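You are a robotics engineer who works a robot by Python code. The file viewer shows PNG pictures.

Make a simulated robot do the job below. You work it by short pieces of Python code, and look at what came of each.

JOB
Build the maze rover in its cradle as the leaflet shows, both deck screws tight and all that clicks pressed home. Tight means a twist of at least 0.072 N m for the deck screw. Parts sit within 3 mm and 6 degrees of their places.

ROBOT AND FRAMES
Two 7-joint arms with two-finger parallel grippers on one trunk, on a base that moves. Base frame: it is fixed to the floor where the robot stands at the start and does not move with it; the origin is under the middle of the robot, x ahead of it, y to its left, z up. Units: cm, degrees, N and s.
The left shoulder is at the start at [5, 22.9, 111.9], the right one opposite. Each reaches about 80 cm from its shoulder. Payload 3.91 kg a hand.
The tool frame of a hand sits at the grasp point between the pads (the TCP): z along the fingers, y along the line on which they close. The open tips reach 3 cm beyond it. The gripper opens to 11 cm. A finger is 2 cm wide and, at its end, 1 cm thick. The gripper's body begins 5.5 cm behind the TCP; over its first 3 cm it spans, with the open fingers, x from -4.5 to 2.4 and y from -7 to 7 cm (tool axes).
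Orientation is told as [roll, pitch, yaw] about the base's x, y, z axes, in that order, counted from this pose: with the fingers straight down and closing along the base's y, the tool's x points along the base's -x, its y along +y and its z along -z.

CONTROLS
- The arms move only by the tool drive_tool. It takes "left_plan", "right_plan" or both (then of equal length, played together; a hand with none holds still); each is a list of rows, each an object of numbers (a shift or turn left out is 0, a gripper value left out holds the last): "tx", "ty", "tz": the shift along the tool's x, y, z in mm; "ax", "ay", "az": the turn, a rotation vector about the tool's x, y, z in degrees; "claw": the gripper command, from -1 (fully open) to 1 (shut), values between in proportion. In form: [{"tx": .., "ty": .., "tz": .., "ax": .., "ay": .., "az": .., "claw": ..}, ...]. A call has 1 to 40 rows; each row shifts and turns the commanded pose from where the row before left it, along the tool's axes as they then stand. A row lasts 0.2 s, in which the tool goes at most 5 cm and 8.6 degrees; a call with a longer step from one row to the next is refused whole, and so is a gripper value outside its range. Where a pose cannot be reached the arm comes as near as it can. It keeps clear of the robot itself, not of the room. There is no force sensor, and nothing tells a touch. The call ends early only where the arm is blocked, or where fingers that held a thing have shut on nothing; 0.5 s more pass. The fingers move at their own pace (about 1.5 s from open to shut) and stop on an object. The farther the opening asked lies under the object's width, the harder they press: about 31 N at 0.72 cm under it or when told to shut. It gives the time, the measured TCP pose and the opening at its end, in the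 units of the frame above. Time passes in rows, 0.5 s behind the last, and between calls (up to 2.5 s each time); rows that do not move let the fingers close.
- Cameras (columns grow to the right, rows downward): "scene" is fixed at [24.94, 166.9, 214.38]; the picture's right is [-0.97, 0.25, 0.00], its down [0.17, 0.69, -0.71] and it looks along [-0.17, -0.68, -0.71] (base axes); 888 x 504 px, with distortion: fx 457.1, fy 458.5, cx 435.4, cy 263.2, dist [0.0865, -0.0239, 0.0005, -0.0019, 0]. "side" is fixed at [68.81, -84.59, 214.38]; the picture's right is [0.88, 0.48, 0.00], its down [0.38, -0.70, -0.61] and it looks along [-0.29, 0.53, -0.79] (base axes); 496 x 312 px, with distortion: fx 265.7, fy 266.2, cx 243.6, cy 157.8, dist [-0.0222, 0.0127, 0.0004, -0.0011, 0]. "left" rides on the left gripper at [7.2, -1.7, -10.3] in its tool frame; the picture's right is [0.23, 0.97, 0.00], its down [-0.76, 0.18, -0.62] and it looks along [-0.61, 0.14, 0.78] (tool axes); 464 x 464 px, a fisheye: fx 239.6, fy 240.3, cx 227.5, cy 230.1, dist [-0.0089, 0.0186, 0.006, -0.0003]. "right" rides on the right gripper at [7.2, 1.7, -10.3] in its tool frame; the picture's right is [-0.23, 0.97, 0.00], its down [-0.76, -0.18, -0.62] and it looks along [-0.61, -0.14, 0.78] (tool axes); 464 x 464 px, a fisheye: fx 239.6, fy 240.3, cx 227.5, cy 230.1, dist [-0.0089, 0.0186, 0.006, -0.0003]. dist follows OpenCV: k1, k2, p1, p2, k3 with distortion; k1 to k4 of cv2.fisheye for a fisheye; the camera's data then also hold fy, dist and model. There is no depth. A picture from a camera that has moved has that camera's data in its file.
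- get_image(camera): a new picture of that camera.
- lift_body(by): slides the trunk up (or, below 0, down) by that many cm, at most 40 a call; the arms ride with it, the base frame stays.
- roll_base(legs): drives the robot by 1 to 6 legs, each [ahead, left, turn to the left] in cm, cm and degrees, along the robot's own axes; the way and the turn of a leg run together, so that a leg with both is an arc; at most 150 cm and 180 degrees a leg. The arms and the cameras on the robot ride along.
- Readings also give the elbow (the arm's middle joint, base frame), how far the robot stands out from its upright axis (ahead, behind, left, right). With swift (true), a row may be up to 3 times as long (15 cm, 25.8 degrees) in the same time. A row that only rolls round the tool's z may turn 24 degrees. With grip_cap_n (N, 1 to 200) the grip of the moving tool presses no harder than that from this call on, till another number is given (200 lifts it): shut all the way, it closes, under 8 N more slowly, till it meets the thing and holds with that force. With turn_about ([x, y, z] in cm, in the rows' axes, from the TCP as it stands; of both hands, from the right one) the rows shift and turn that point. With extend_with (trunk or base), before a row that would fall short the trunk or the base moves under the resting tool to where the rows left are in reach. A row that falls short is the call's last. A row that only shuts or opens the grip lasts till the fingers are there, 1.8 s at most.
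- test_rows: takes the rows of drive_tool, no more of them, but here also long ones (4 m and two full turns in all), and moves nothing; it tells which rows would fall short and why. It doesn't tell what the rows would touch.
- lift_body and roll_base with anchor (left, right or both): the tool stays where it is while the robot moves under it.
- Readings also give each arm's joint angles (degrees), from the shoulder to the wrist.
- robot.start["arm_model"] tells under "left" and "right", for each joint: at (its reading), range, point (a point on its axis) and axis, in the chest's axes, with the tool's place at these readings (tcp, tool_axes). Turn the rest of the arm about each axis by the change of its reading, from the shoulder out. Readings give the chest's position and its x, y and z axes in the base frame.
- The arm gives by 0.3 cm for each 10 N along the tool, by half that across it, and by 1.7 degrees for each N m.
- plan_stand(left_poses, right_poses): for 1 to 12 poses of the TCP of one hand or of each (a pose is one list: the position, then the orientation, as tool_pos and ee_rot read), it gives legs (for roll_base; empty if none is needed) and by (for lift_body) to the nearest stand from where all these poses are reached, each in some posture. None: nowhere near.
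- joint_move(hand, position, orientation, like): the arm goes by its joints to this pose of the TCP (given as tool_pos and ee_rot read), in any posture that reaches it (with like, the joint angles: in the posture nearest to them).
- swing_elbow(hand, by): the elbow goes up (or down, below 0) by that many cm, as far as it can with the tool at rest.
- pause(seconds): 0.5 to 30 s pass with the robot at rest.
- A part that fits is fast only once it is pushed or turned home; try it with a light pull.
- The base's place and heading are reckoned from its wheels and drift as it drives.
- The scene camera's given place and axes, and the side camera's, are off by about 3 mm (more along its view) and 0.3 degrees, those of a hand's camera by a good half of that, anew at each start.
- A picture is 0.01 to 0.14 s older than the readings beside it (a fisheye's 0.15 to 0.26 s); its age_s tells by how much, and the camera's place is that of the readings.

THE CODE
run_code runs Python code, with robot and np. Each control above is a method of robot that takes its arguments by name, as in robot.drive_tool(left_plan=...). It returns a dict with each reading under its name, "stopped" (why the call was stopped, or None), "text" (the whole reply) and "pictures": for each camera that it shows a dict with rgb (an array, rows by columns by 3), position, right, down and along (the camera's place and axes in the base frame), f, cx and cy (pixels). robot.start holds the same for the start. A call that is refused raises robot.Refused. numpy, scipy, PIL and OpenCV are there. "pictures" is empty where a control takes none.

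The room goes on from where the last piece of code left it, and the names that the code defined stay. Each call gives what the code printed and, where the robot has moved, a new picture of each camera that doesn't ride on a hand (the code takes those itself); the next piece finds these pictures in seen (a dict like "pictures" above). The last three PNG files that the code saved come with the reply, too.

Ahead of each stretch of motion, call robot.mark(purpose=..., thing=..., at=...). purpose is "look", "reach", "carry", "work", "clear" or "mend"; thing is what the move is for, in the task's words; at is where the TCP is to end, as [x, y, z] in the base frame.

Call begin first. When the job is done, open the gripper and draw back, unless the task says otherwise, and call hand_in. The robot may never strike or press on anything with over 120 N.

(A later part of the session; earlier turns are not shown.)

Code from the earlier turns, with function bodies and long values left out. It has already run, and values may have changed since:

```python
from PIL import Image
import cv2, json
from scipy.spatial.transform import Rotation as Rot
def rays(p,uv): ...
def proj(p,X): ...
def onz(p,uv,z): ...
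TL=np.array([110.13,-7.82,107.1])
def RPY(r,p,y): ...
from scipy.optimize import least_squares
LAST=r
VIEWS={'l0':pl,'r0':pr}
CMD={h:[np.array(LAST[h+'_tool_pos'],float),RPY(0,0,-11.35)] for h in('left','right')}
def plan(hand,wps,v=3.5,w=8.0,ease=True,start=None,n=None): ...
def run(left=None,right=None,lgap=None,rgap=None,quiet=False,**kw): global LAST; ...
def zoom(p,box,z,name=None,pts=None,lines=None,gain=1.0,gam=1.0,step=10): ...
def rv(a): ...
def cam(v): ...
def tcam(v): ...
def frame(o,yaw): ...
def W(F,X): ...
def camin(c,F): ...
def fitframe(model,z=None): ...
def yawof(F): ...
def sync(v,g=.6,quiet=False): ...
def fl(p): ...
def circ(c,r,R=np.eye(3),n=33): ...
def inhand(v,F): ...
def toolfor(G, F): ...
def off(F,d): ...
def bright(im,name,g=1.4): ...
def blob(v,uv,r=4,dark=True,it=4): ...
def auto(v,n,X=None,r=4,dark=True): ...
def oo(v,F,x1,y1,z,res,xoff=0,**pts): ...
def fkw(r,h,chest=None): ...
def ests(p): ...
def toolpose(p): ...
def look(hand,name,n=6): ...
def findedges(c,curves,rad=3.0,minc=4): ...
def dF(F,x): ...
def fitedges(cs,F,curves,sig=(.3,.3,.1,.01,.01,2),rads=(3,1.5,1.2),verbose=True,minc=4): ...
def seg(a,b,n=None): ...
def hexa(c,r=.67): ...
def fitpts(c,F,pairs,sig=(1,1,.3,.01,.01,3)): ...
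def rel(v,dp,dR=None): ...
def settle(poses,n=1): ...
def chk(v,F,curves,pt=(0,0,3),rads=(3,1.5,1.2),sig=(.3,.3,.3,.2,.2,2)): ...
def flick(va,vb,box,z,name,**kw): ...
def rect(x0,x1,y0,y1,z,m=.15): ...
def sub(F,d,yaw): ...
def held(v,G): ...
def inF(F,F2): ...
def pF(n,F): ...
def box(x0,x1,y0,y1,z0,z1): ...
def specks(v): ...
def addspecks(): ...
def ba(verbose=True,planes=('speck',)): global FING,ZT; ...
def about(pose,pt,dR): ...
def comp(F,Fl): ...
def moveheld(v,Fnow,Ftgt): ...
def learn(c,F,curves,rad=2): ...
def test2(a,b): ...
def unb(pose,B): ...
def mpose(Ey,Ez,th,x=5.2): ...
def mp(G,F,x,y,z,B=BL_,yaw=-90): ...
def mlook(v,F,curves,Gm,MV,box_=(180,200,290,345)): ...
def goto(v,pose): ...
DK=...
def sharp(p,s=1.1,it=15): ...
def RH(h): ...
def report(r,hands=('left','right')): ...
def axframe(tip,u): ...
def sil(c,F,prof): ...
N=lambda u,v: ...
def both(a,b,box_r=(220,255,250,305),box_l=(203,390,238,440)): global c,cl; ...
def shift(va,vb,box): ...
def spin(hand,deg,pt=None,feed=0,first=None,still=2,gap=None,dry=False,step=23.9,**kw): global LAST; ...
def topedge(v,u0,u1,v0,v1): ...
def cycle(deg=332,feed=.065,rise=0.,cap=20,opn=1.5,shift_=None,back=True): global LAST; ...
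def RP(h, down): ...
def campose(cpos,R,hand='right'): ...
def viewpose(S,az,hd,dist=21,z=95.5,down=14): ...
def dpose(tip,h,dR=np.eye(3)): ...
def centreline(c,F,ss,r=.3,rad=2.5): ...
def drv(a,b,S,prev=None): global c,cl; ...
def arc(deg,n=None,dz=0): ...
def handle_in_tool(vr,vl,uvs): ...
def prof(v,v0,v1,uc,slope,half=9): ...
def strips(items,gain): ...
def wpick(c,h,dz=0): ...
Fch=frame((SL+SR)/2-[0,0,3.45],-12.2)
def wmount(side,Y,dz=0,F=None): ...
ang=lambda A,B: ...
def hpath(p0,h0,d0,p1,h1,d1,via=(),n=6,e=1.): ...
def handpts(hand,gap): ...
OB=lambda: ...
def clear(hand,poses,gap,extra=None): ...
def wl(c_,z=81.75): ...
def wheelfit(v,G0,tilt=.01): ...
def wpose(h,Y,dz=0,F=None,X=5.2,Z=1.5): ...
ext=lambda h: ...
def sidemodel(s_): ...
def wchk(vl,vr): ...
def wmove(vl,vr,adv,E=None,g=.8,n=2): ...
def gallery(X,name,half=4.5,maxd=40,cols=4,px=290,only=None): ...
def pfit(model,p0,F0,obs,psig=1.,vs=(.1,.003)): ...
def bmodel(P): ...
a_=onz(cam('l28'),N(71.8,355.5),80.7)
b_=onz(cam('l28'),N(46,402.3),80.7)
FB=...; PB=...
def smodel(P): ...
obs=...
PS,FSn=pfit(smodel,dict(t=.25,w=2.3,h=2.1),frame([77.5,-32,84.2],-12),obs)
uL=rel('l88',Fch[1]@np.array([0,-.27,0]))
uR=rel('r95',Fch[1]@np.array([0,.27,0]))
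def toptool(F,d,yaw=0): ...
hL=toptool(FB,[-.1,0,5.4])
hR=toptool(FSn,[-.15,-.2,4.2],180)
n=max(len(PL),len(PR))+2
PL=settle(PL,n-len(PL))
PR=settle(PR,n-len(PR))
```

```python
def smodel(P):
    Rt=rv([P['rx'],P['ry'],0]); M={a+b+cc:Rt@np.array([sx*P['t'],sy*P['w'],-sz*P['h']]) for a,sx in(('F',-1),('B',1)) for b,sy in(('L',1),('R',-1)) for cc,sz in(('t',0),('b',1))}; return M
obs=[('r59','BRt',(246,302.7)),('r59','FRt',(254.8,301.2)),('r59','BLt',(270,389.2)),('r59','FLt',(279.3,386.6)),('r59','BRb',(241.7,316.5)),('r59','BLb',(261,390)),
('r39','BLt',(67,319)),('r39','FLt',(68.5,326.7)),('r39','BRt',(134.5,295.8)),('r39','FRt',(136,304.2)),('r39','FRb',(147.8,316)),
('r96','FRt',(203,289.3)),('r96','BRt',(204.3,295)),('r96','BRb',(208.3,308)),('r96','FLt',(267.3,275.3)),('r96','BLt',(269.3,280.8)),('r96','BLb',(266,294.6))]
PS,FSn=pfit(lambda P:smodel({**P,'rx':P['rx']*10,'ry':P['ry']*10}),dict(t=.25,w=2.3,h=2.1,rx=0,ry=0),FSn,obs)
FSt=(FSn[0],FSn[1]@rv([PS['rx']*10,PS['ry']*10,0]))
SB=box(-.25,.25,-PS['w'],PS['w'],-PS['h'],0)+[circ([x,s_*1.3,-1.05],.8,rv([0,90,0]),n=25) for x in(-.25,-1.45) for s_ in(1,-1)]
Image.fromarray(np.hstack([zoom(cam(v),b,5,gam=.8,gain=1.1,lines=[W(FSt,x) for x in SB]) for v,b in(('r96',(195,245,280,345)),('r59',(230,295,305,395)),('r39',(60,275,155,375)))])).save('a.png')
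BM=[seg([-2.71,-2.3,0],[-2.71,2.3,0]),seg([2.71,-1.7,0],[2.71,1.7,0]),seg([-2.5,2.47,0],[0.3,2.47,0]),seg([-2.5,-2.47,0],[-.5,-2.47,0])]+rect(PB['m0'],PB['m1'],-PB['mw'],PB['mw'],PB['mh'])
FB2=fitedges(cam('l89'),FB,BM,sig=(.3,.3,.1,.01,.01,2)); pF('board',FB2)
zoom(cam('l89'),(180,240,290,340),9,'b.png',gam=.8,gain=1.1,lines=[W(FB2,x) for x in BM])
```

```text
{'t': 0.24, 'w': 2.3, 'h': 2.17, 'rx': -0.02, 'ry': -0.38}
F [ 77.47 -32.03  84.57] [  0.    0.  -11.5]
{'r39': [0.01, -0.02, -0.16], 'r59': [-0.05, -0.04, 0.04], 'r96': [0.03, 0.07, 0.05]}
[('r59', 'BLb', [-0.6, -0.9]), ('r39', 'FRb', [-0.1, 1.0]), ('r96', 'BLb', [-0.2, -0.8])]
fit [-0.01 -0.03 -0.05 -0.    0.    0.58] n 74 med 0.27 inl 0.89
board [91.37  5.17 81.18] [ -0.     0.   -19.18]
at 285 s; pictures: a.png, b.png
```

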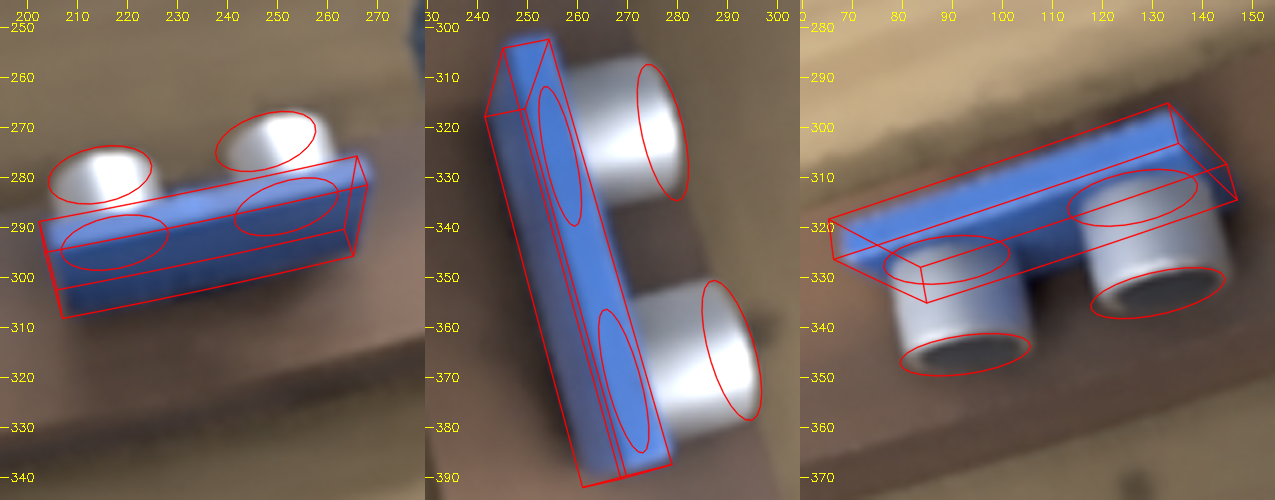

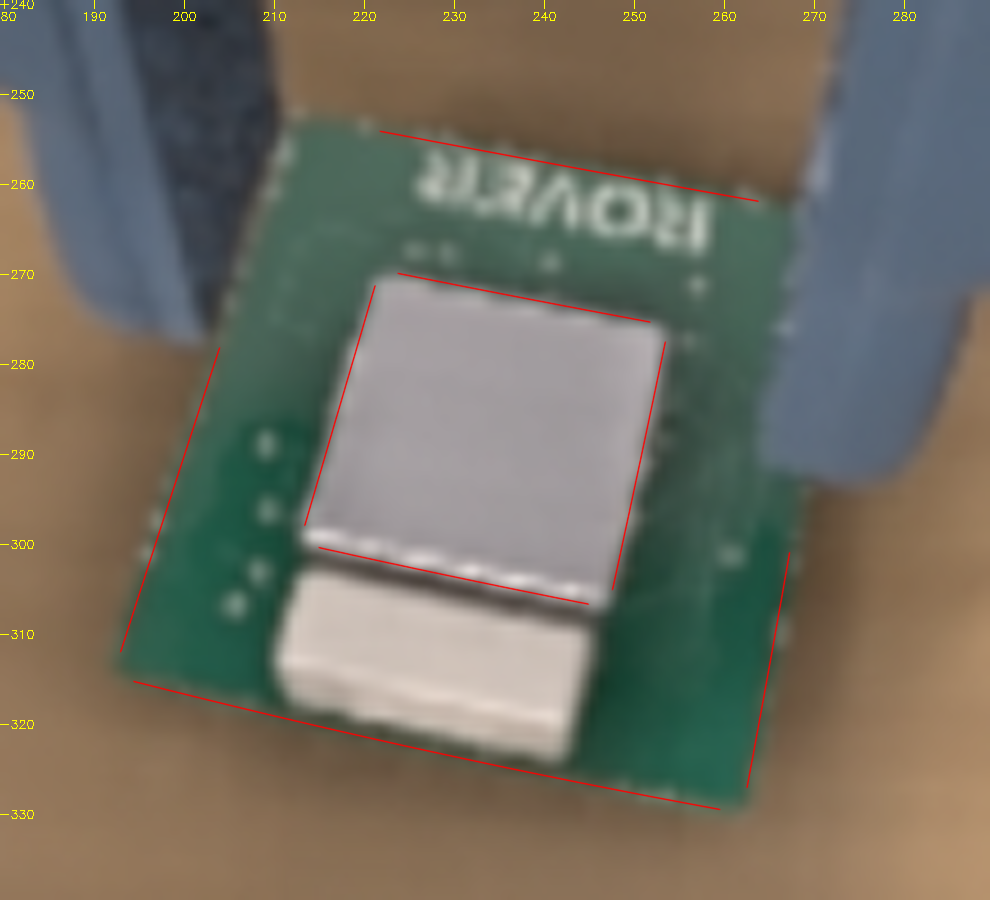

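```python
FSt=(FSt[0]+[.03,.07,.05],FSt[1])
gR=(W(FSt,[0,0,1.25]),FSt[1]@RPY(0,0,180)); gL=toptool(FB2,[-.08,0,3.12])
tL=goto('l89',gL); tR=goto('r96',gR); tR=(tR[0]+[0,0,.05],tR[1]); tL=(tL[0]+[0,-.05,.05],tL[1])
robot.mark(purpose='reach',thing='sensor and controller board',at=fl(gR[0]))
run(left=settle(plan('left',[tL],v=1.2),2),right=settle(plan('right',[tR],v=1.2),2))
look('left','l90',10); look('right','r97',10)
BM=[seg([-2.71,-2.3,0],[-2.71,2.3,0]),seg([2.71,-1.0,0],[2.71,1.2,0]),seg([-2.5,2.47,0],[-1.1,2.47,0]),seg([-2.5,-2.47,0],[-1.1,-2.47,0]),seg([PB['m0'],-1,PB['mh']],[PB['m0'],1,PB['mh']]),seg([PB['m1'],-.9,PB['mh']],[PB['m1'],1,PB['mh']])]
FB3=fitedges(cam('l90'),FB2,BM,sig=(.3,.3,.1,.01,.01,2)); pF('board in hand',inhand('l90',FB3))
SNM=[seg([.24,-2.1,0],[.24,2.1,0]),seg([.24,-2.0,-2.17],[.24,2.0,-2.17]),seg([-.24,-1.9,0],[-.24,-.7,0]),seg([-.24,.7,0],[-.24,1.9,0]),seg([.24,2.3,-.2],[.24,2.3,-2]),seg([.24,-2.3,-.2],[.24,-2.3,-2])]
FS3=fitedges(cam('r97'),FSt,SNM,sig=(.3,.3,.05,.01,.01,2)); pF('sensor in hand',inhand('r97',FS3))
Image.fromarray(np.hstack([zoom(cam('l90'),(170,210,300,340),4.6,gam=.8,gain=1.1,lines=[W(FB3,x) for x in BM]),zoom(cam('r97'),(170,210,300,340),4.6,gam=.8,gain=1.1,lines=[W(FS3,x) for x in SNM])])).save('a.png')
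```

```text
t 286.1 stopped: None trunk [-33.9, 16.4]
  left pos [91.46, 5.29, 84.04] rot [-0.1, -0.2, -19.5] gap 3.76 | meas-cmd [ 0.14  0.02 -0.17] q [71.2, 0.9, -73.6, 57.6, 65.4, -92.8, 45.3]
  right pos [77.31, -32.03, 85.92] rot [0.1, 3.8, 168.0] gap 6.0 | meas-cmd [0.04 0.11 0.26] q [66.9, 67.2, -72.5, 91.2, -100.5, 82.8, 23.8]
l90 tool [91.46  5.31 84.08] est-cmd [ 0.13  0.04 -0.13] [ 0.01 -0.39 -0.47]
r97 tool [ 77.4  -32.04  85.85] est-cmd [0.13 0.1  0.19] [ 0.17 -0.14 -0.52]
fit [ 0.    0.08 -0.1   0.    0.   -0.26] n 37 med 0.28 inl 0.92
board in hand [ 0.04 -0.09  3.  ] [179.96  -0.17 179.96]
fit [-0.11 -0.04 -0.02 -0.    0.    0.44] n 54 med 0.13 inl 0.94
sensor in hand [-0.11 -0.06  1.25] [179.97   0.01  -0.94]
at 286 s; pictures: scene, side, a.png
```

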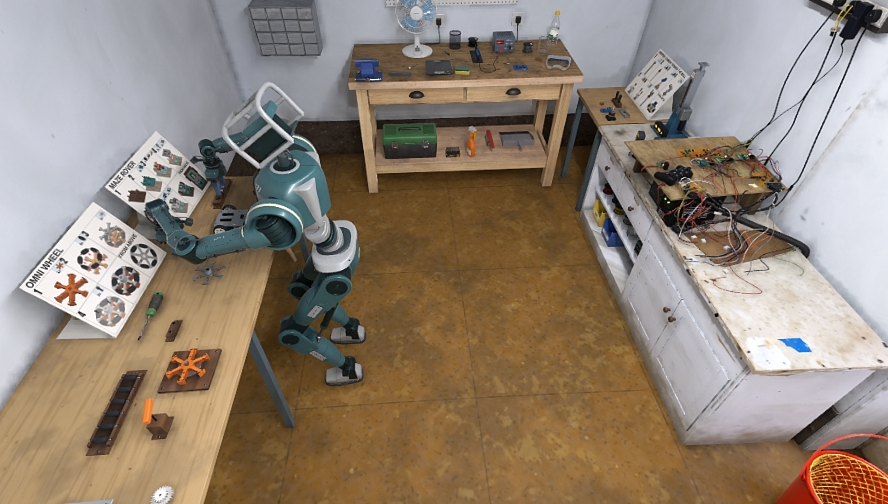

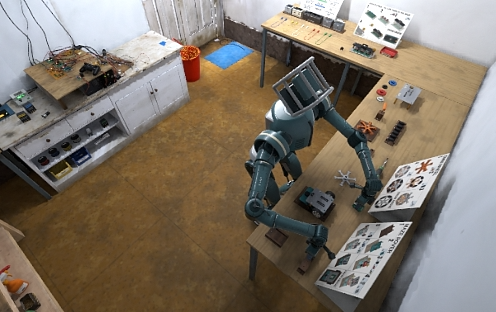

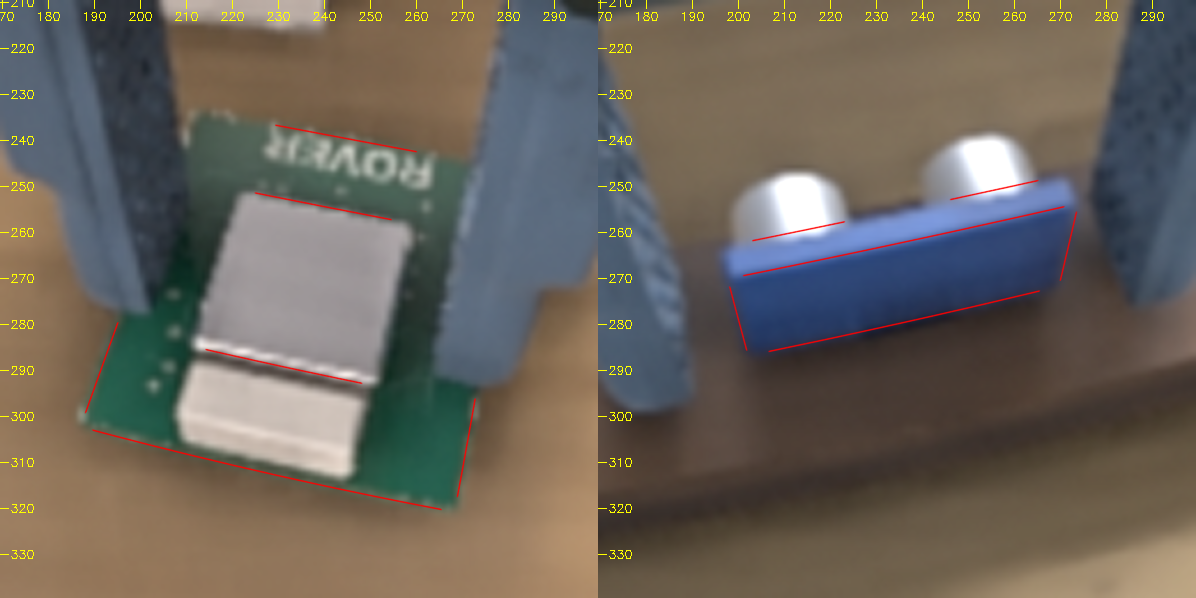

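```python
pL1=rel('l90',[0,-.03,.07]); pR1=rel('r97',cam('r97')['tool'][1]@np.array([-.04,-.04,0]),rv([0,0,.5]))
run(left=[pL1,pL1,pL1],right=[pR1,pR1,pR1],lgap={1:0},rgap={1:0},grip_cap_n=200)
look('left','l91',10); look('right','r98',10)
GB=inhand('l91',fitedges(cam('l91'),FB3,BM,sig=(.3,.3,.1,.01,.01,2))); pF('board in hand',GB)
SNM=SNM[:4]
GS=inhand('r98',fitedges(cam('r98'),FS3,SNM,sig=(.3,.02,.03,.01,.01,2))); GS[0][1]=0; pF('sensor in hand',GS)
p,R=CMD['right']; tg=toolfor(GS,off(Fch,[-2.15,0,4.1+3.2+.9])); tg=(tg[0]-[.2,.2,.2],tg[1])
PR=[(p-.35*R[:,2],R),(p-.9*R[:,2],R)]
PR+=plan('right',[(p-2.5*R[:,2],R),(np.array([72,-22,94.]),R),(np.array([67.2,-7,94.2]),tg[1]),tg],v=3.5,start=PR[-1]); PR=settle(PR,3)
clear('right',PR[4:],4.6,W(GS,[[x,y,z] for x in(-1.5,.25) for y in(-2.3,2.3) for z in(0,-3.3)]))
if 4.3<LAST['right_finger_gap']<4.8 and test2([tuple(CMD['left'])],PR):
    robot.mark(purpose='carry',thing='sensor',at=fl(tg[0]-[0,0,1.8]))
    run(right=PR); look('right','r99',10); c=cam('r99')
    zoom(c,(60,160,420,464),3,'a.png',gam=.8,gain=1.1,lines=[W(off(Fch,[0,0,3.1]),x) for x in DK])
    zoom(c,(190,235,285,320),11,'b.png',gam=.6,gain=1.4)
```

```text
t 287.2 stopped: None trunk [-33.9, 16.4]
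  left pos [91.22, 5.15, 84.33] rot [0.0, 0.3, -19.2] gap 2.31 | meas-cmd [-0.1  -0.09  0.05] q [71.2, 0.6, -73.4, 57.4, 65.6, -93.0, 45.6]
  right pos [77.4, -31.94, 85.79] rot [0.1, 3.7, 168.7] gap 4.49 | meas-cmd [0.16 0.15 0.13] q [66.9, 67.2, -72.5, 91.3, -100.5, 82.8, 23.2]
l91 tool [91.29  5.14 84.22] est-cmd [-0.03 -0.1  -0.07] [ 0.05 -0.01 -0.15]
r98 tool [ 77.4  -31.95  85.8 ] est-cmd [0.16 0.14 0.14] [ 0.17 -0.13 -0.32]
fit [ 0.07 -0.13 -0.01  0.    0.   -0.  ] n 39 med 0.27 inl 0.92
board in hand [-0.14  0.01  3.14] [-179.95    0.19 -179.71]
fit [ 0.04 -0.   -0.   -0.    0.   -0.43] n 40 med 0.13 inl 0.9
sensor in hand [-0.05  0.    1.2 ] [179.93   0.02   0.18]
right clearances {'deck': (0.5, 9), 'cradle': (3.2, 9), 'rack': (3.5, 0)}
every row is in reach
t 290.7 stopped: None trunk [-33.9, 16.4]
  right pos [66.45, -3.63, 92.94] rot [-0.2, -0.1, 167.6] gap 4.49 | meas-cmd [-0.   0.2  0.2] q [75.1, 47.5, -74.1, 134.3, -93.9, 100.2, 86.0]
r99 tool [66.56 -3.64 92.94] est-cmd [0.11 0.19 0.2 ] [ 0.13 -0.05 -0.33]
at 291 s; pictures: scene, side, a.png, b.png
```

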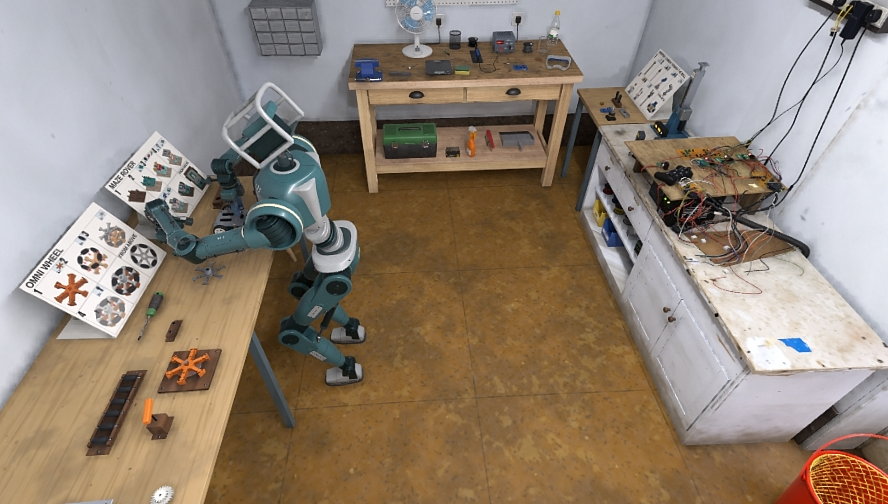

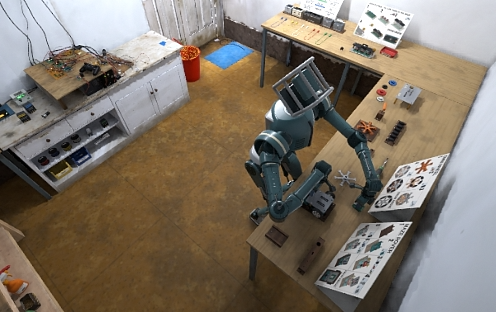

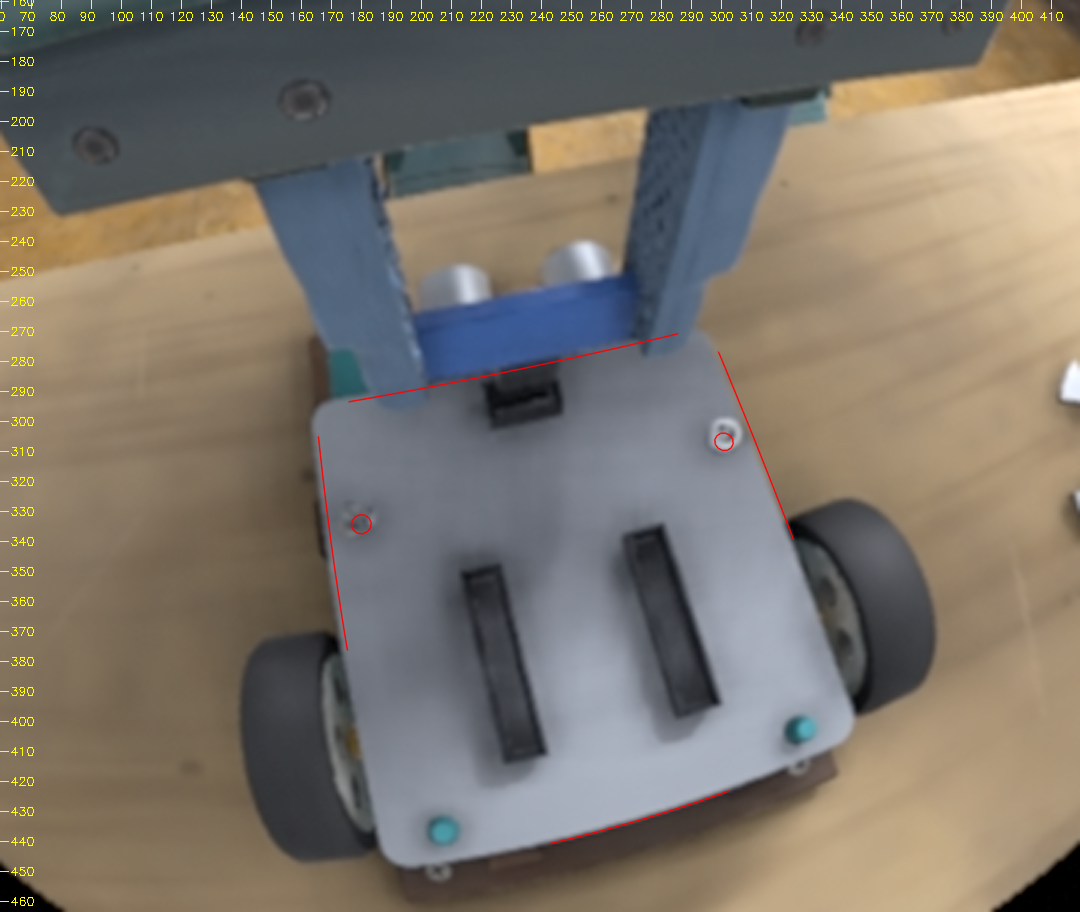

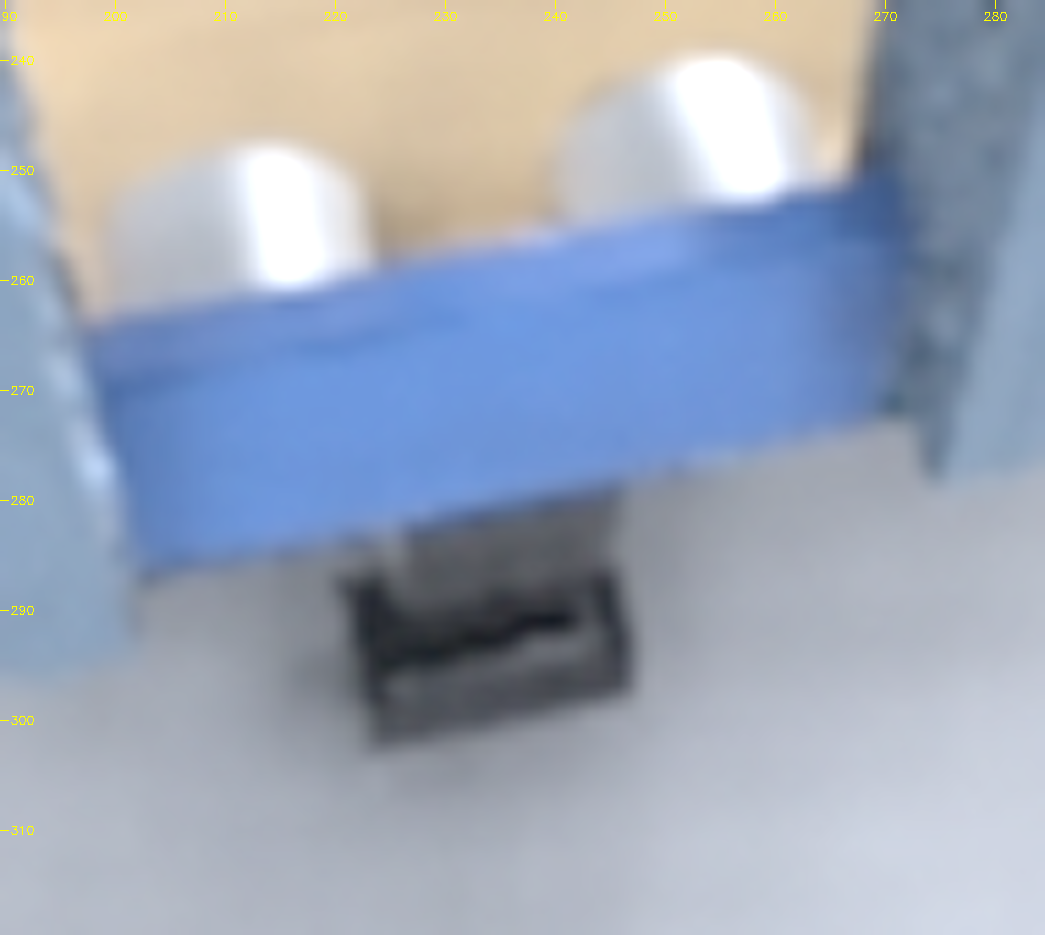

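```python
Fd0=off(Fch,[0,0,3.1])
eF=seg([-3.33,-4.5,0],[-3.33,4.5,0]); eB=seg([8.2,-4.5,0],[8.2,4.5,0]); eL=seg([-2.5,5.4,0],[7.3,5.4,0]); eR=seg([-2.5,-5.4,0],[7.3,-5.4,0]); dn=np.array([0,0,-.28])
DV={'r35':[eF,eL[:22],eR[:22],eB[10:26]],'r60':[eF,eB,eR,eL[26:],eL[:4]],'r99':[eF[:6],eF[-6:],eB,eL,eR],'r84':[eB[:10],eL[:12],eF+dn,eR+dn]}
FD={v:fitedges(cam(v),Fd0,m,sig=(.3,.3,.15,.01,.01,1),rads=(4,2,1.2)) for v,m in DV.items()}
SK=dict(x=-2.15,a=.45,b=.9,h=1.0)
ims=[]
for v in DV:
    u=463-proj(cam(v),W(FD[v],[-2.15,0,.5])); pF(v,inF(Fd0,FD[v]))
    ims.append(np.vstack([zoom(cam(v),(u[0]-21,u[1]-21,u[0]+21,u[1]+21),7.5,gam=.55,gain=1.4,lines=L_,step=5) for L_ in(None,[W(FD[v],x) for x in box(SK['x']-SK['a'],SK['x']+SK['a'],-SK['b'],SK['b'],0,SK['h'])])]))
Image.fromarray(np.hstack(ims)).save('a.png')
HD=lambda x0=1.8,x1=6.25,y0=1.45,y1=2.3,h=.55:box(x0,x1,y0,y1,0,h)+box(x0,x1,-y1,-y0,0,h)
ims=[]
for v in('r60','r99','r84'):
    u=463-proj(cam(v),W(FD[v],[4,0,.3])); r_=50 if v!='r84' else 35
    ims.append(np.vstack([cv2.resize(zoom(cam(v),(u[0]-r_,u[1]-r_,u[0]+r_,u[1]+r_),220/r_,gam=.55,gain=1.4,lines=L_),(440,440)) for L_ in(None,[W(FD[v],x) for x in HD()])]))
Image.fromarray(np.hstack(ims)).save('b.png')
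```

```text
fit [-0.08 -0.12  0.02  0.   -0.    0.19] n 96 med 0.2 inl 1.0
fit [-0.17  0.    0.04 -0.   -0.    0.05] n 126 med 0.12 inl 0.95
fit [-0.06 -0.11  0.07 -0.    0.    0.12] n 120 med 0.08 inl 0.98
fit [-0.09 -0.24  0.    0.   -0.    0.25] n 87 med 0.19 inl 0.95
r35 [-0.08 -0.12  0.02] [ 0.   -0.    0.19]
r60 [-0.17  0.    0.04] [-0.   -0.    0.05]
r99 [-0.06 -0.11  0.07] [-0.    0.    0.12]
r84 [-0.09 -0.24  0.  ] [ 0.   -0.    0.25]
at 291 s; pictures: a.png, b.png
```

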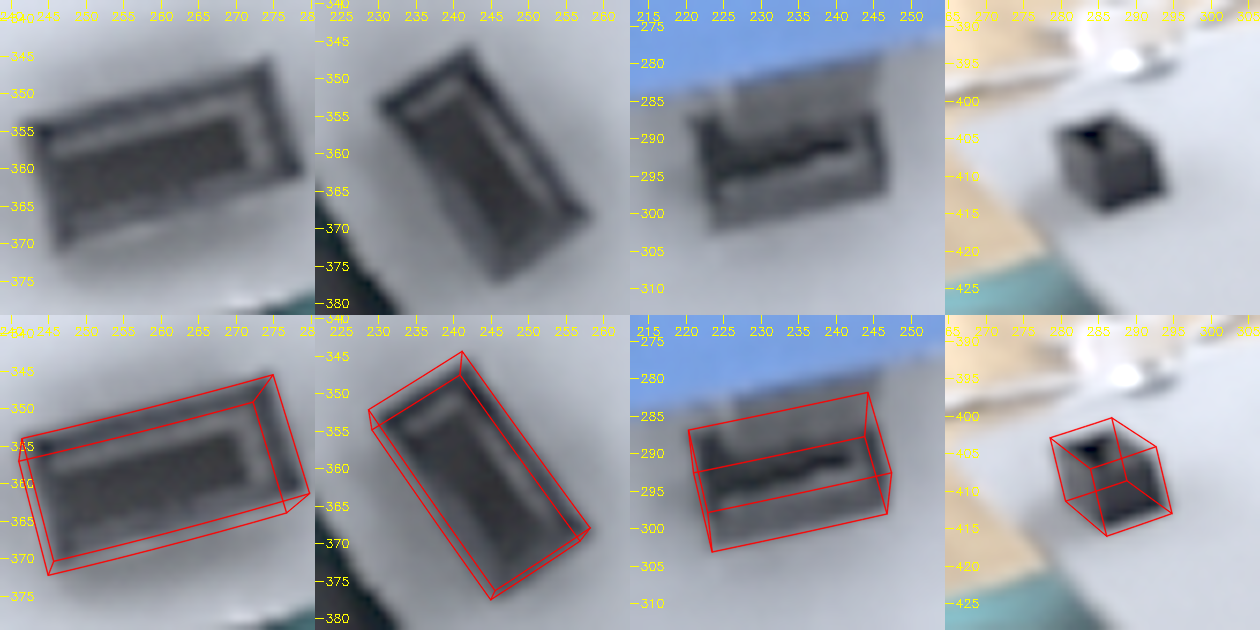

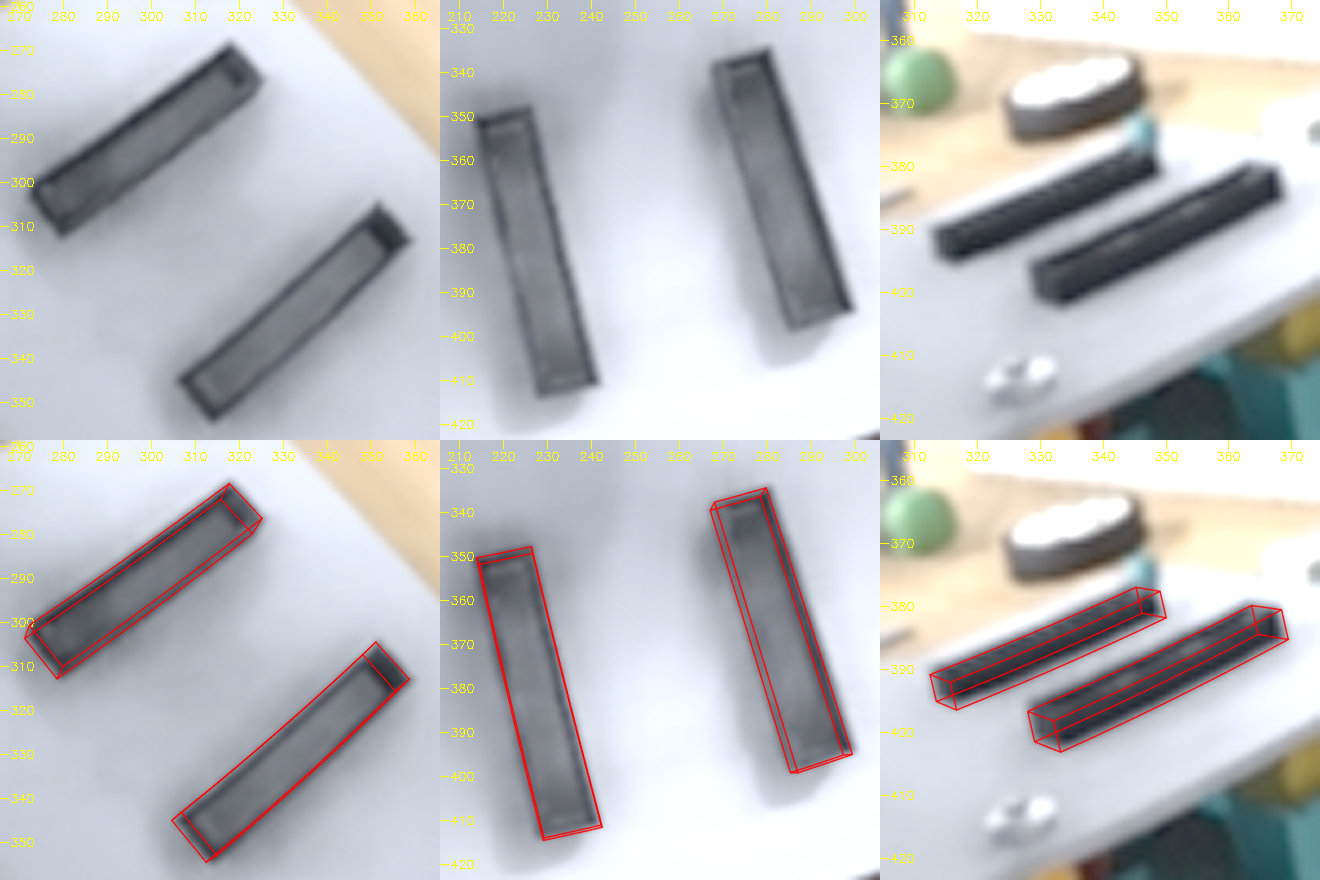

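```python
def senchk(v,name='a.png'):
    global Fdr
    c=cam(v); Fdr=fitedges(c,FD['r99'],[eF[:4],eF[-4:],eB,eL,eR],sig=(.3,.3,.15,.15,.15,1),rads=(4,2,1.2))
    G_=fitedges(tcam(v),GS,SNM[1:4],sig=(.3,.003,.1,.01,2,1),verbose=False); Fs=inF(Fdr,held(v,GS)); e=W(Fs,[0,0,-TL])-[-2.13,0,.9]
    print(' plug end minus mouth',e.round(2),'rot',Rot.from_matrix(Fs[1]).as_euler('xyz',degrees=True).round(2)); pF(' in-hand change',inF(GS,G_))
    L={0:[W(Fdr,x) for x in box(-2.55,-1.71,-.86,.86,0,.9)],1:[W(held(v,GS),x) for x in box(-.24,.24,-.65,.65,-TL,-2.17)+SNM]}
    Image.fromarray(np.hstack([zoom(c,(195,240,280,315),7.5,gam=.55,gain=1.4,lines=L_) for L_ in(None,L)])).save(name); return e,Fs
G0=fitedges(tcam('r98'),GS,SNM[1:4],sig=(.3,.003,.003,.01,.01,1)); G1=fitedges(tcam('r99'),GS,SNM[1:4],sig=(.3,.003,.003,.01,.01,1)); pF('change',inF(G0,G1)); GS=G1
cc=camin(tcam('r99'),GS)
for uv in((226,292),(235,290.3),(244,288.3),(226.3,284),(245.5,280)):
    d=rays(cc,N(*uv))[0]; print((cc['position']+d*(.24-cc['position'][0])/d[0]).round(2))
TL=3.45; e,Fs=senchk('r99')
```

```text
fit [ 0.01 -0.   -0.   -0.    0.   -0.01] n 24 med 0.34 inl 0.88
fit [ 0.02  0.   -0.    0.    0.    0.05] n 24 med 0.26 inl 0.92
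change [ 0.01  0.   -0.  ] [0.   0.   0.06]
[ 0.24 -0.71 -3.64]
[ 0.24 -0.06 -3.67]
[ 0.24  0.59 -3.65]
[ 0.24 -0.65 -2.41]
[ 0.24  0.66 -2.41]
fit [ 0.    0.    0.   -0.01  0.02  0.  ] n 117 med 0.07 inl 0.99
 plug end minus mouth [-0.03  0.1   0.68] rot [ 0.14 -0.04 -0.4 ]
 in-hand change [ 0.04  0.   -0.02] [-0.    1.72 -0.06]
at 291 s; pictures: a.png
```

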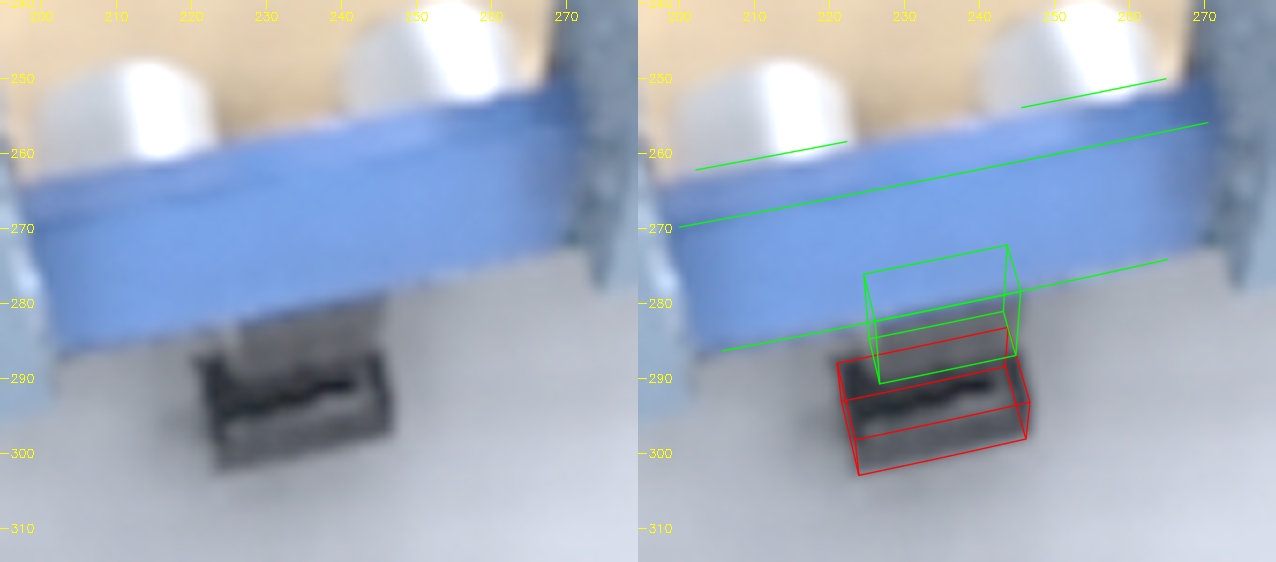

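```python
p1=rel('r99',Fdr[1]@np.array([0,-.1,-.4]),rv([0,0,.3]))
run(right=settle(plan('right',[p1],n=2),2)); look('right','r100',12); e,Fs=senchk('r100')
Image.fromarray(np.hstack([zoom(sharp(VIEWS[v],.9,8),(215,272,255,308),14,gam=.5,gain=1.5,step=5) for v in('r99','r100')])).save('b.png')
```

```text
t 291.6 stopped: None trunk [-33.9, 16.4]
  right pos [66.52, -3.67, 92.64] rot [-0.2, -0.1, 167.6] gap 4.49 | meas-cmd [0.09 0.26 0.3 ] q [74.6, 47.8, -74.4, 134.1, -94.5, 99.9, 85.5]
r100 tool [66.63 -3.75 92.58] est-cmd [0.2  0.18 0.25] [ 0.09  0.05 -0.65]
fit [-0.03  0.03 -0.01 -0.01  0.02  0.01] n 116 med 0.08 inl 0.99
 plug end minus mouth [ 0.08 -0.03  0.34] rot [ 0.09  0.05 -0.44]
 in-hand change [ 0.04  0.   -0.02] [0.   1.52 0.08]
at 292 s; pictures: scene, side, a.png, b.png
```

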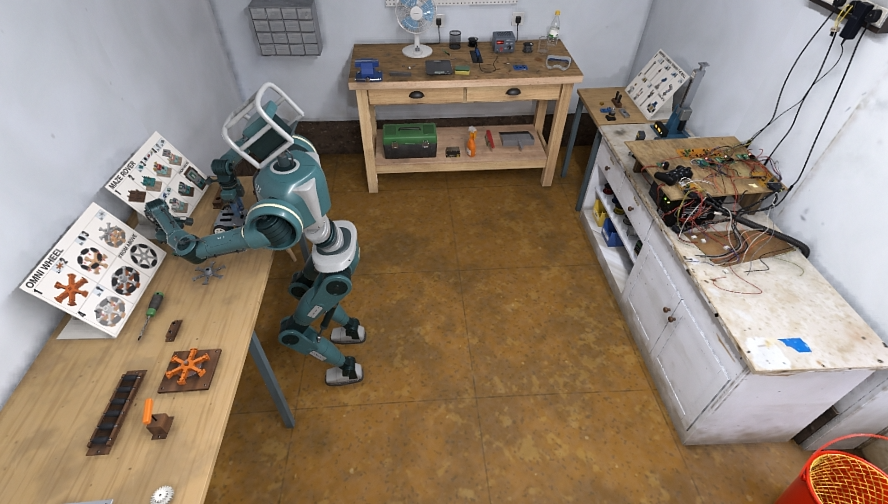

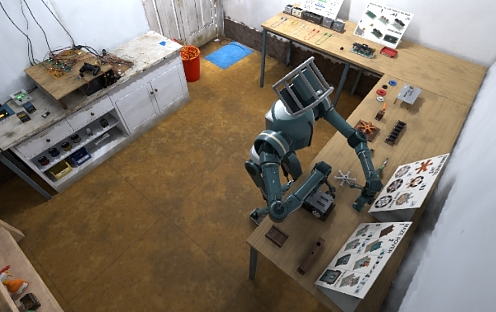

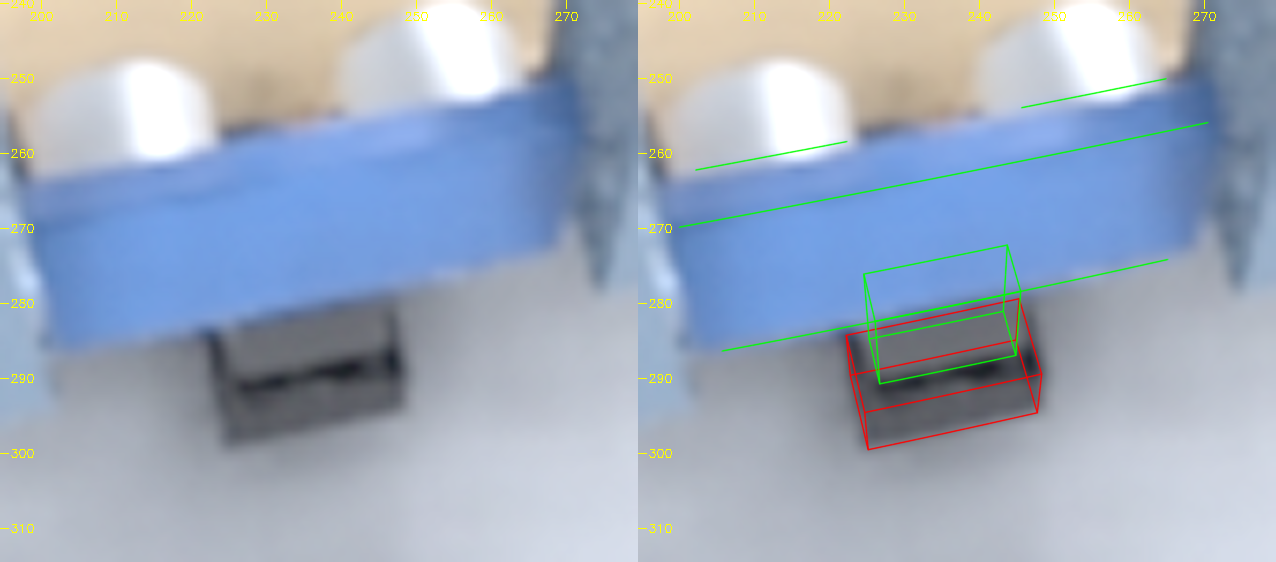

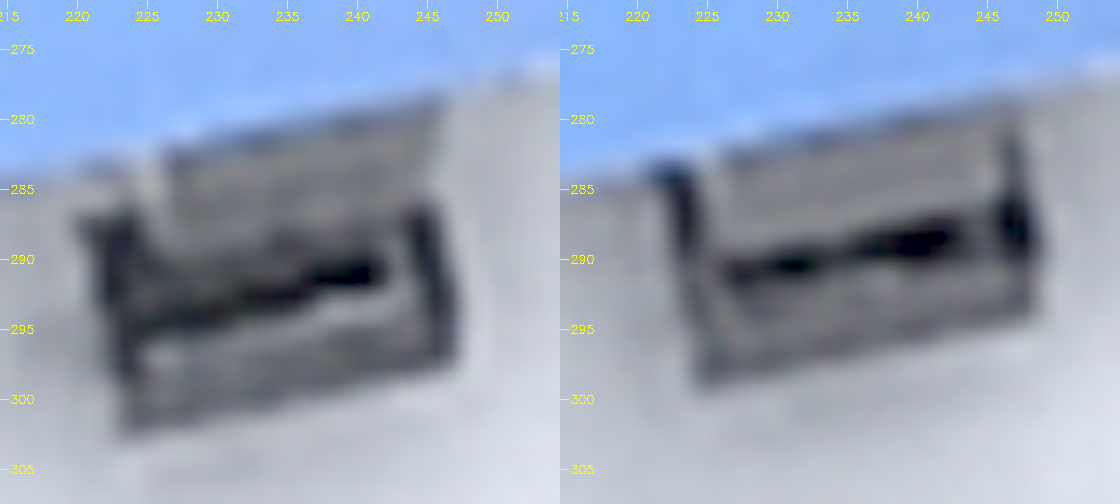

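```python
TL=3.3
p1=rel('r100',Fdr[1]@np.array([-.05,.01,-.85]))
run(right=settle(plan('right',[p1],n=3),2)); look('right','r101',12); e,Fs=senchk('r101')
```

```text
t 292.7 stopped: None trunk [-33.9, 16.4]
  right pos [66.49, -3.71, 91.81] rot [-0.2, -0.1, 167.6] gap 4.49 | meas-cmd [0.11 0.2  0.32] q [73.7, 47.9, -75.2, 134.2, -96.1, 99.2, 85.4]
r101 tool [66.6  -3.72 91.79] est-cmd [0.22 0.19 0.3 ] [ 0.1  -0.04 -0.64]
fit [ 0.02  0.01 -0.04 -0.02  0.01 -0.02] n 117 med 0.08 inl 0.99
 plug end minus mouth [ 0.01  0.02 -0.27] rot [ 0.12 -0.03 -0.39]
 in-hand change [ 0.05 -0.   -0.02] [-0.    1.62 -0.05]
at 293 s; pictures: scene, side, a.png
```

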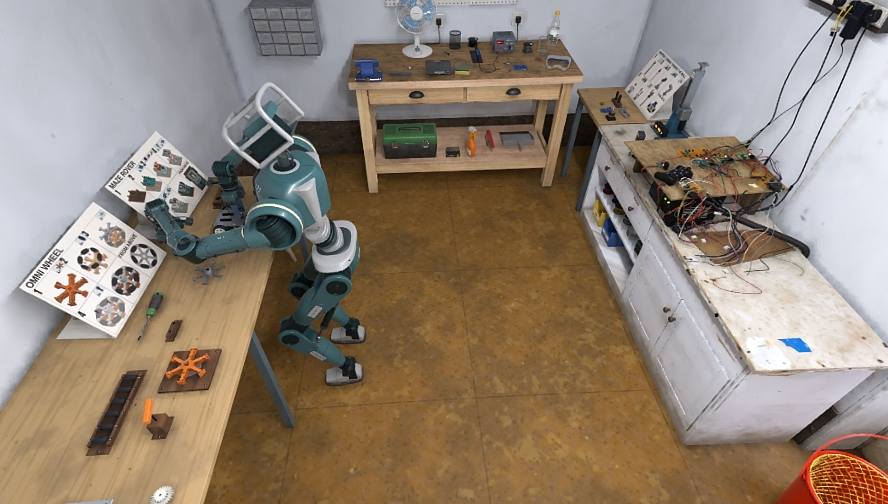

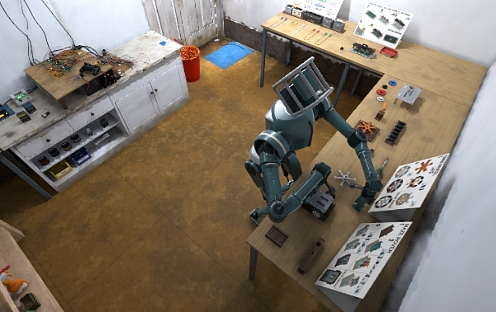

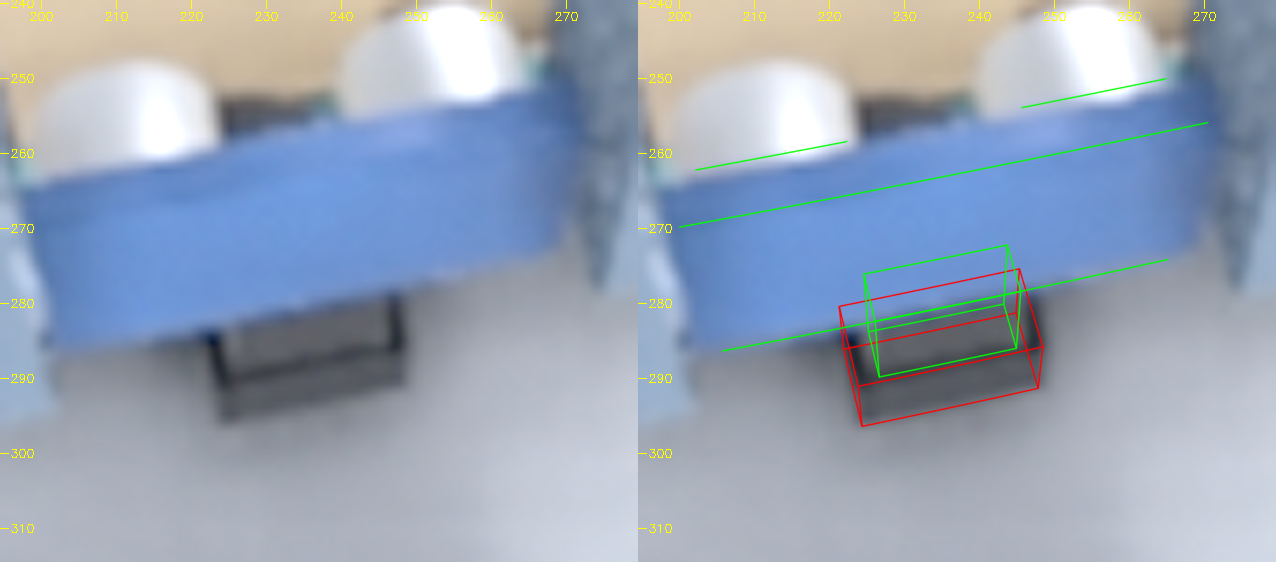

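```python
p1=rel('r101',[0,0,-.6])
robot.mark(purpose='work',thing='sensor',at=fl(p1[0]))
run(right=settle(plan('right',[p1],n=2),2)); look('right','r102',12); e,Fs=senchk('r102')
if e[2]<-.7:
    p1=rel('r102',[0,0,-.62])
    run(right=settle(plan('right',[p1],n=3),2)); look('right','r103',12); e,Fs=senchk('r103','b.png')
```

```text
t 293.6 stopped: None trunk [-33.9, 16.4]
  right pos [66.59, -3.78, 91.22] rot [-0.2, 0.0, 167.7] gap 4.49 | meas-cmd [0.21 0.13 0.33] q [73.0, 48.0, -75.6, 134.1, -97.1, 98.8, 85.1]
r102 tool [66.6  -3.76 91.28] est-cmd [0.22 0.15 0.39] [ 0.08 -0.1  -0.6 ]
fit [ 0.06 -0.   -0.05 -0.01  0.02 -0.02] n 117 med 0.08 inl 0.99
 plug end minus mouth [-0.02 -0.01 -0.77] rot [ 0.11 -0.1  -0.36]
 in-hand change [ 0.05 -0.   -0.02] [-0.    1.71 -0.11]
t 294.7 stopped: None trunk [-33.9, 16.4]
  right pos [66.57, -3.78, 91.22] rot [-0.1, 0.3, 167.7] gap 4.49 | meas-cmd [0.19 0.13 0.95] q [72.9, 48.1, -75.6, 134.2, -97.3, 98.7, 85.0]
r103 tool [66.58 -3.77 91.27] est-cmd [0.2  0.15 1.01] [ 0.06 -0.31 -0.56]
fit [ 0.06 -0.01 -0.06 -0.01  0.02  0.02] n 117 med 0.09 inl 0.98
 plug end minus mouth [-0.02 -0.01 -0.78] rot [ 0.13 -0.31 -0.36]
 in-hand change [ 0.05 -0.   -0.02] [-0.    1.68 -0.04]
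at 295 s; pictures: scene, side, a.png, b.png
```

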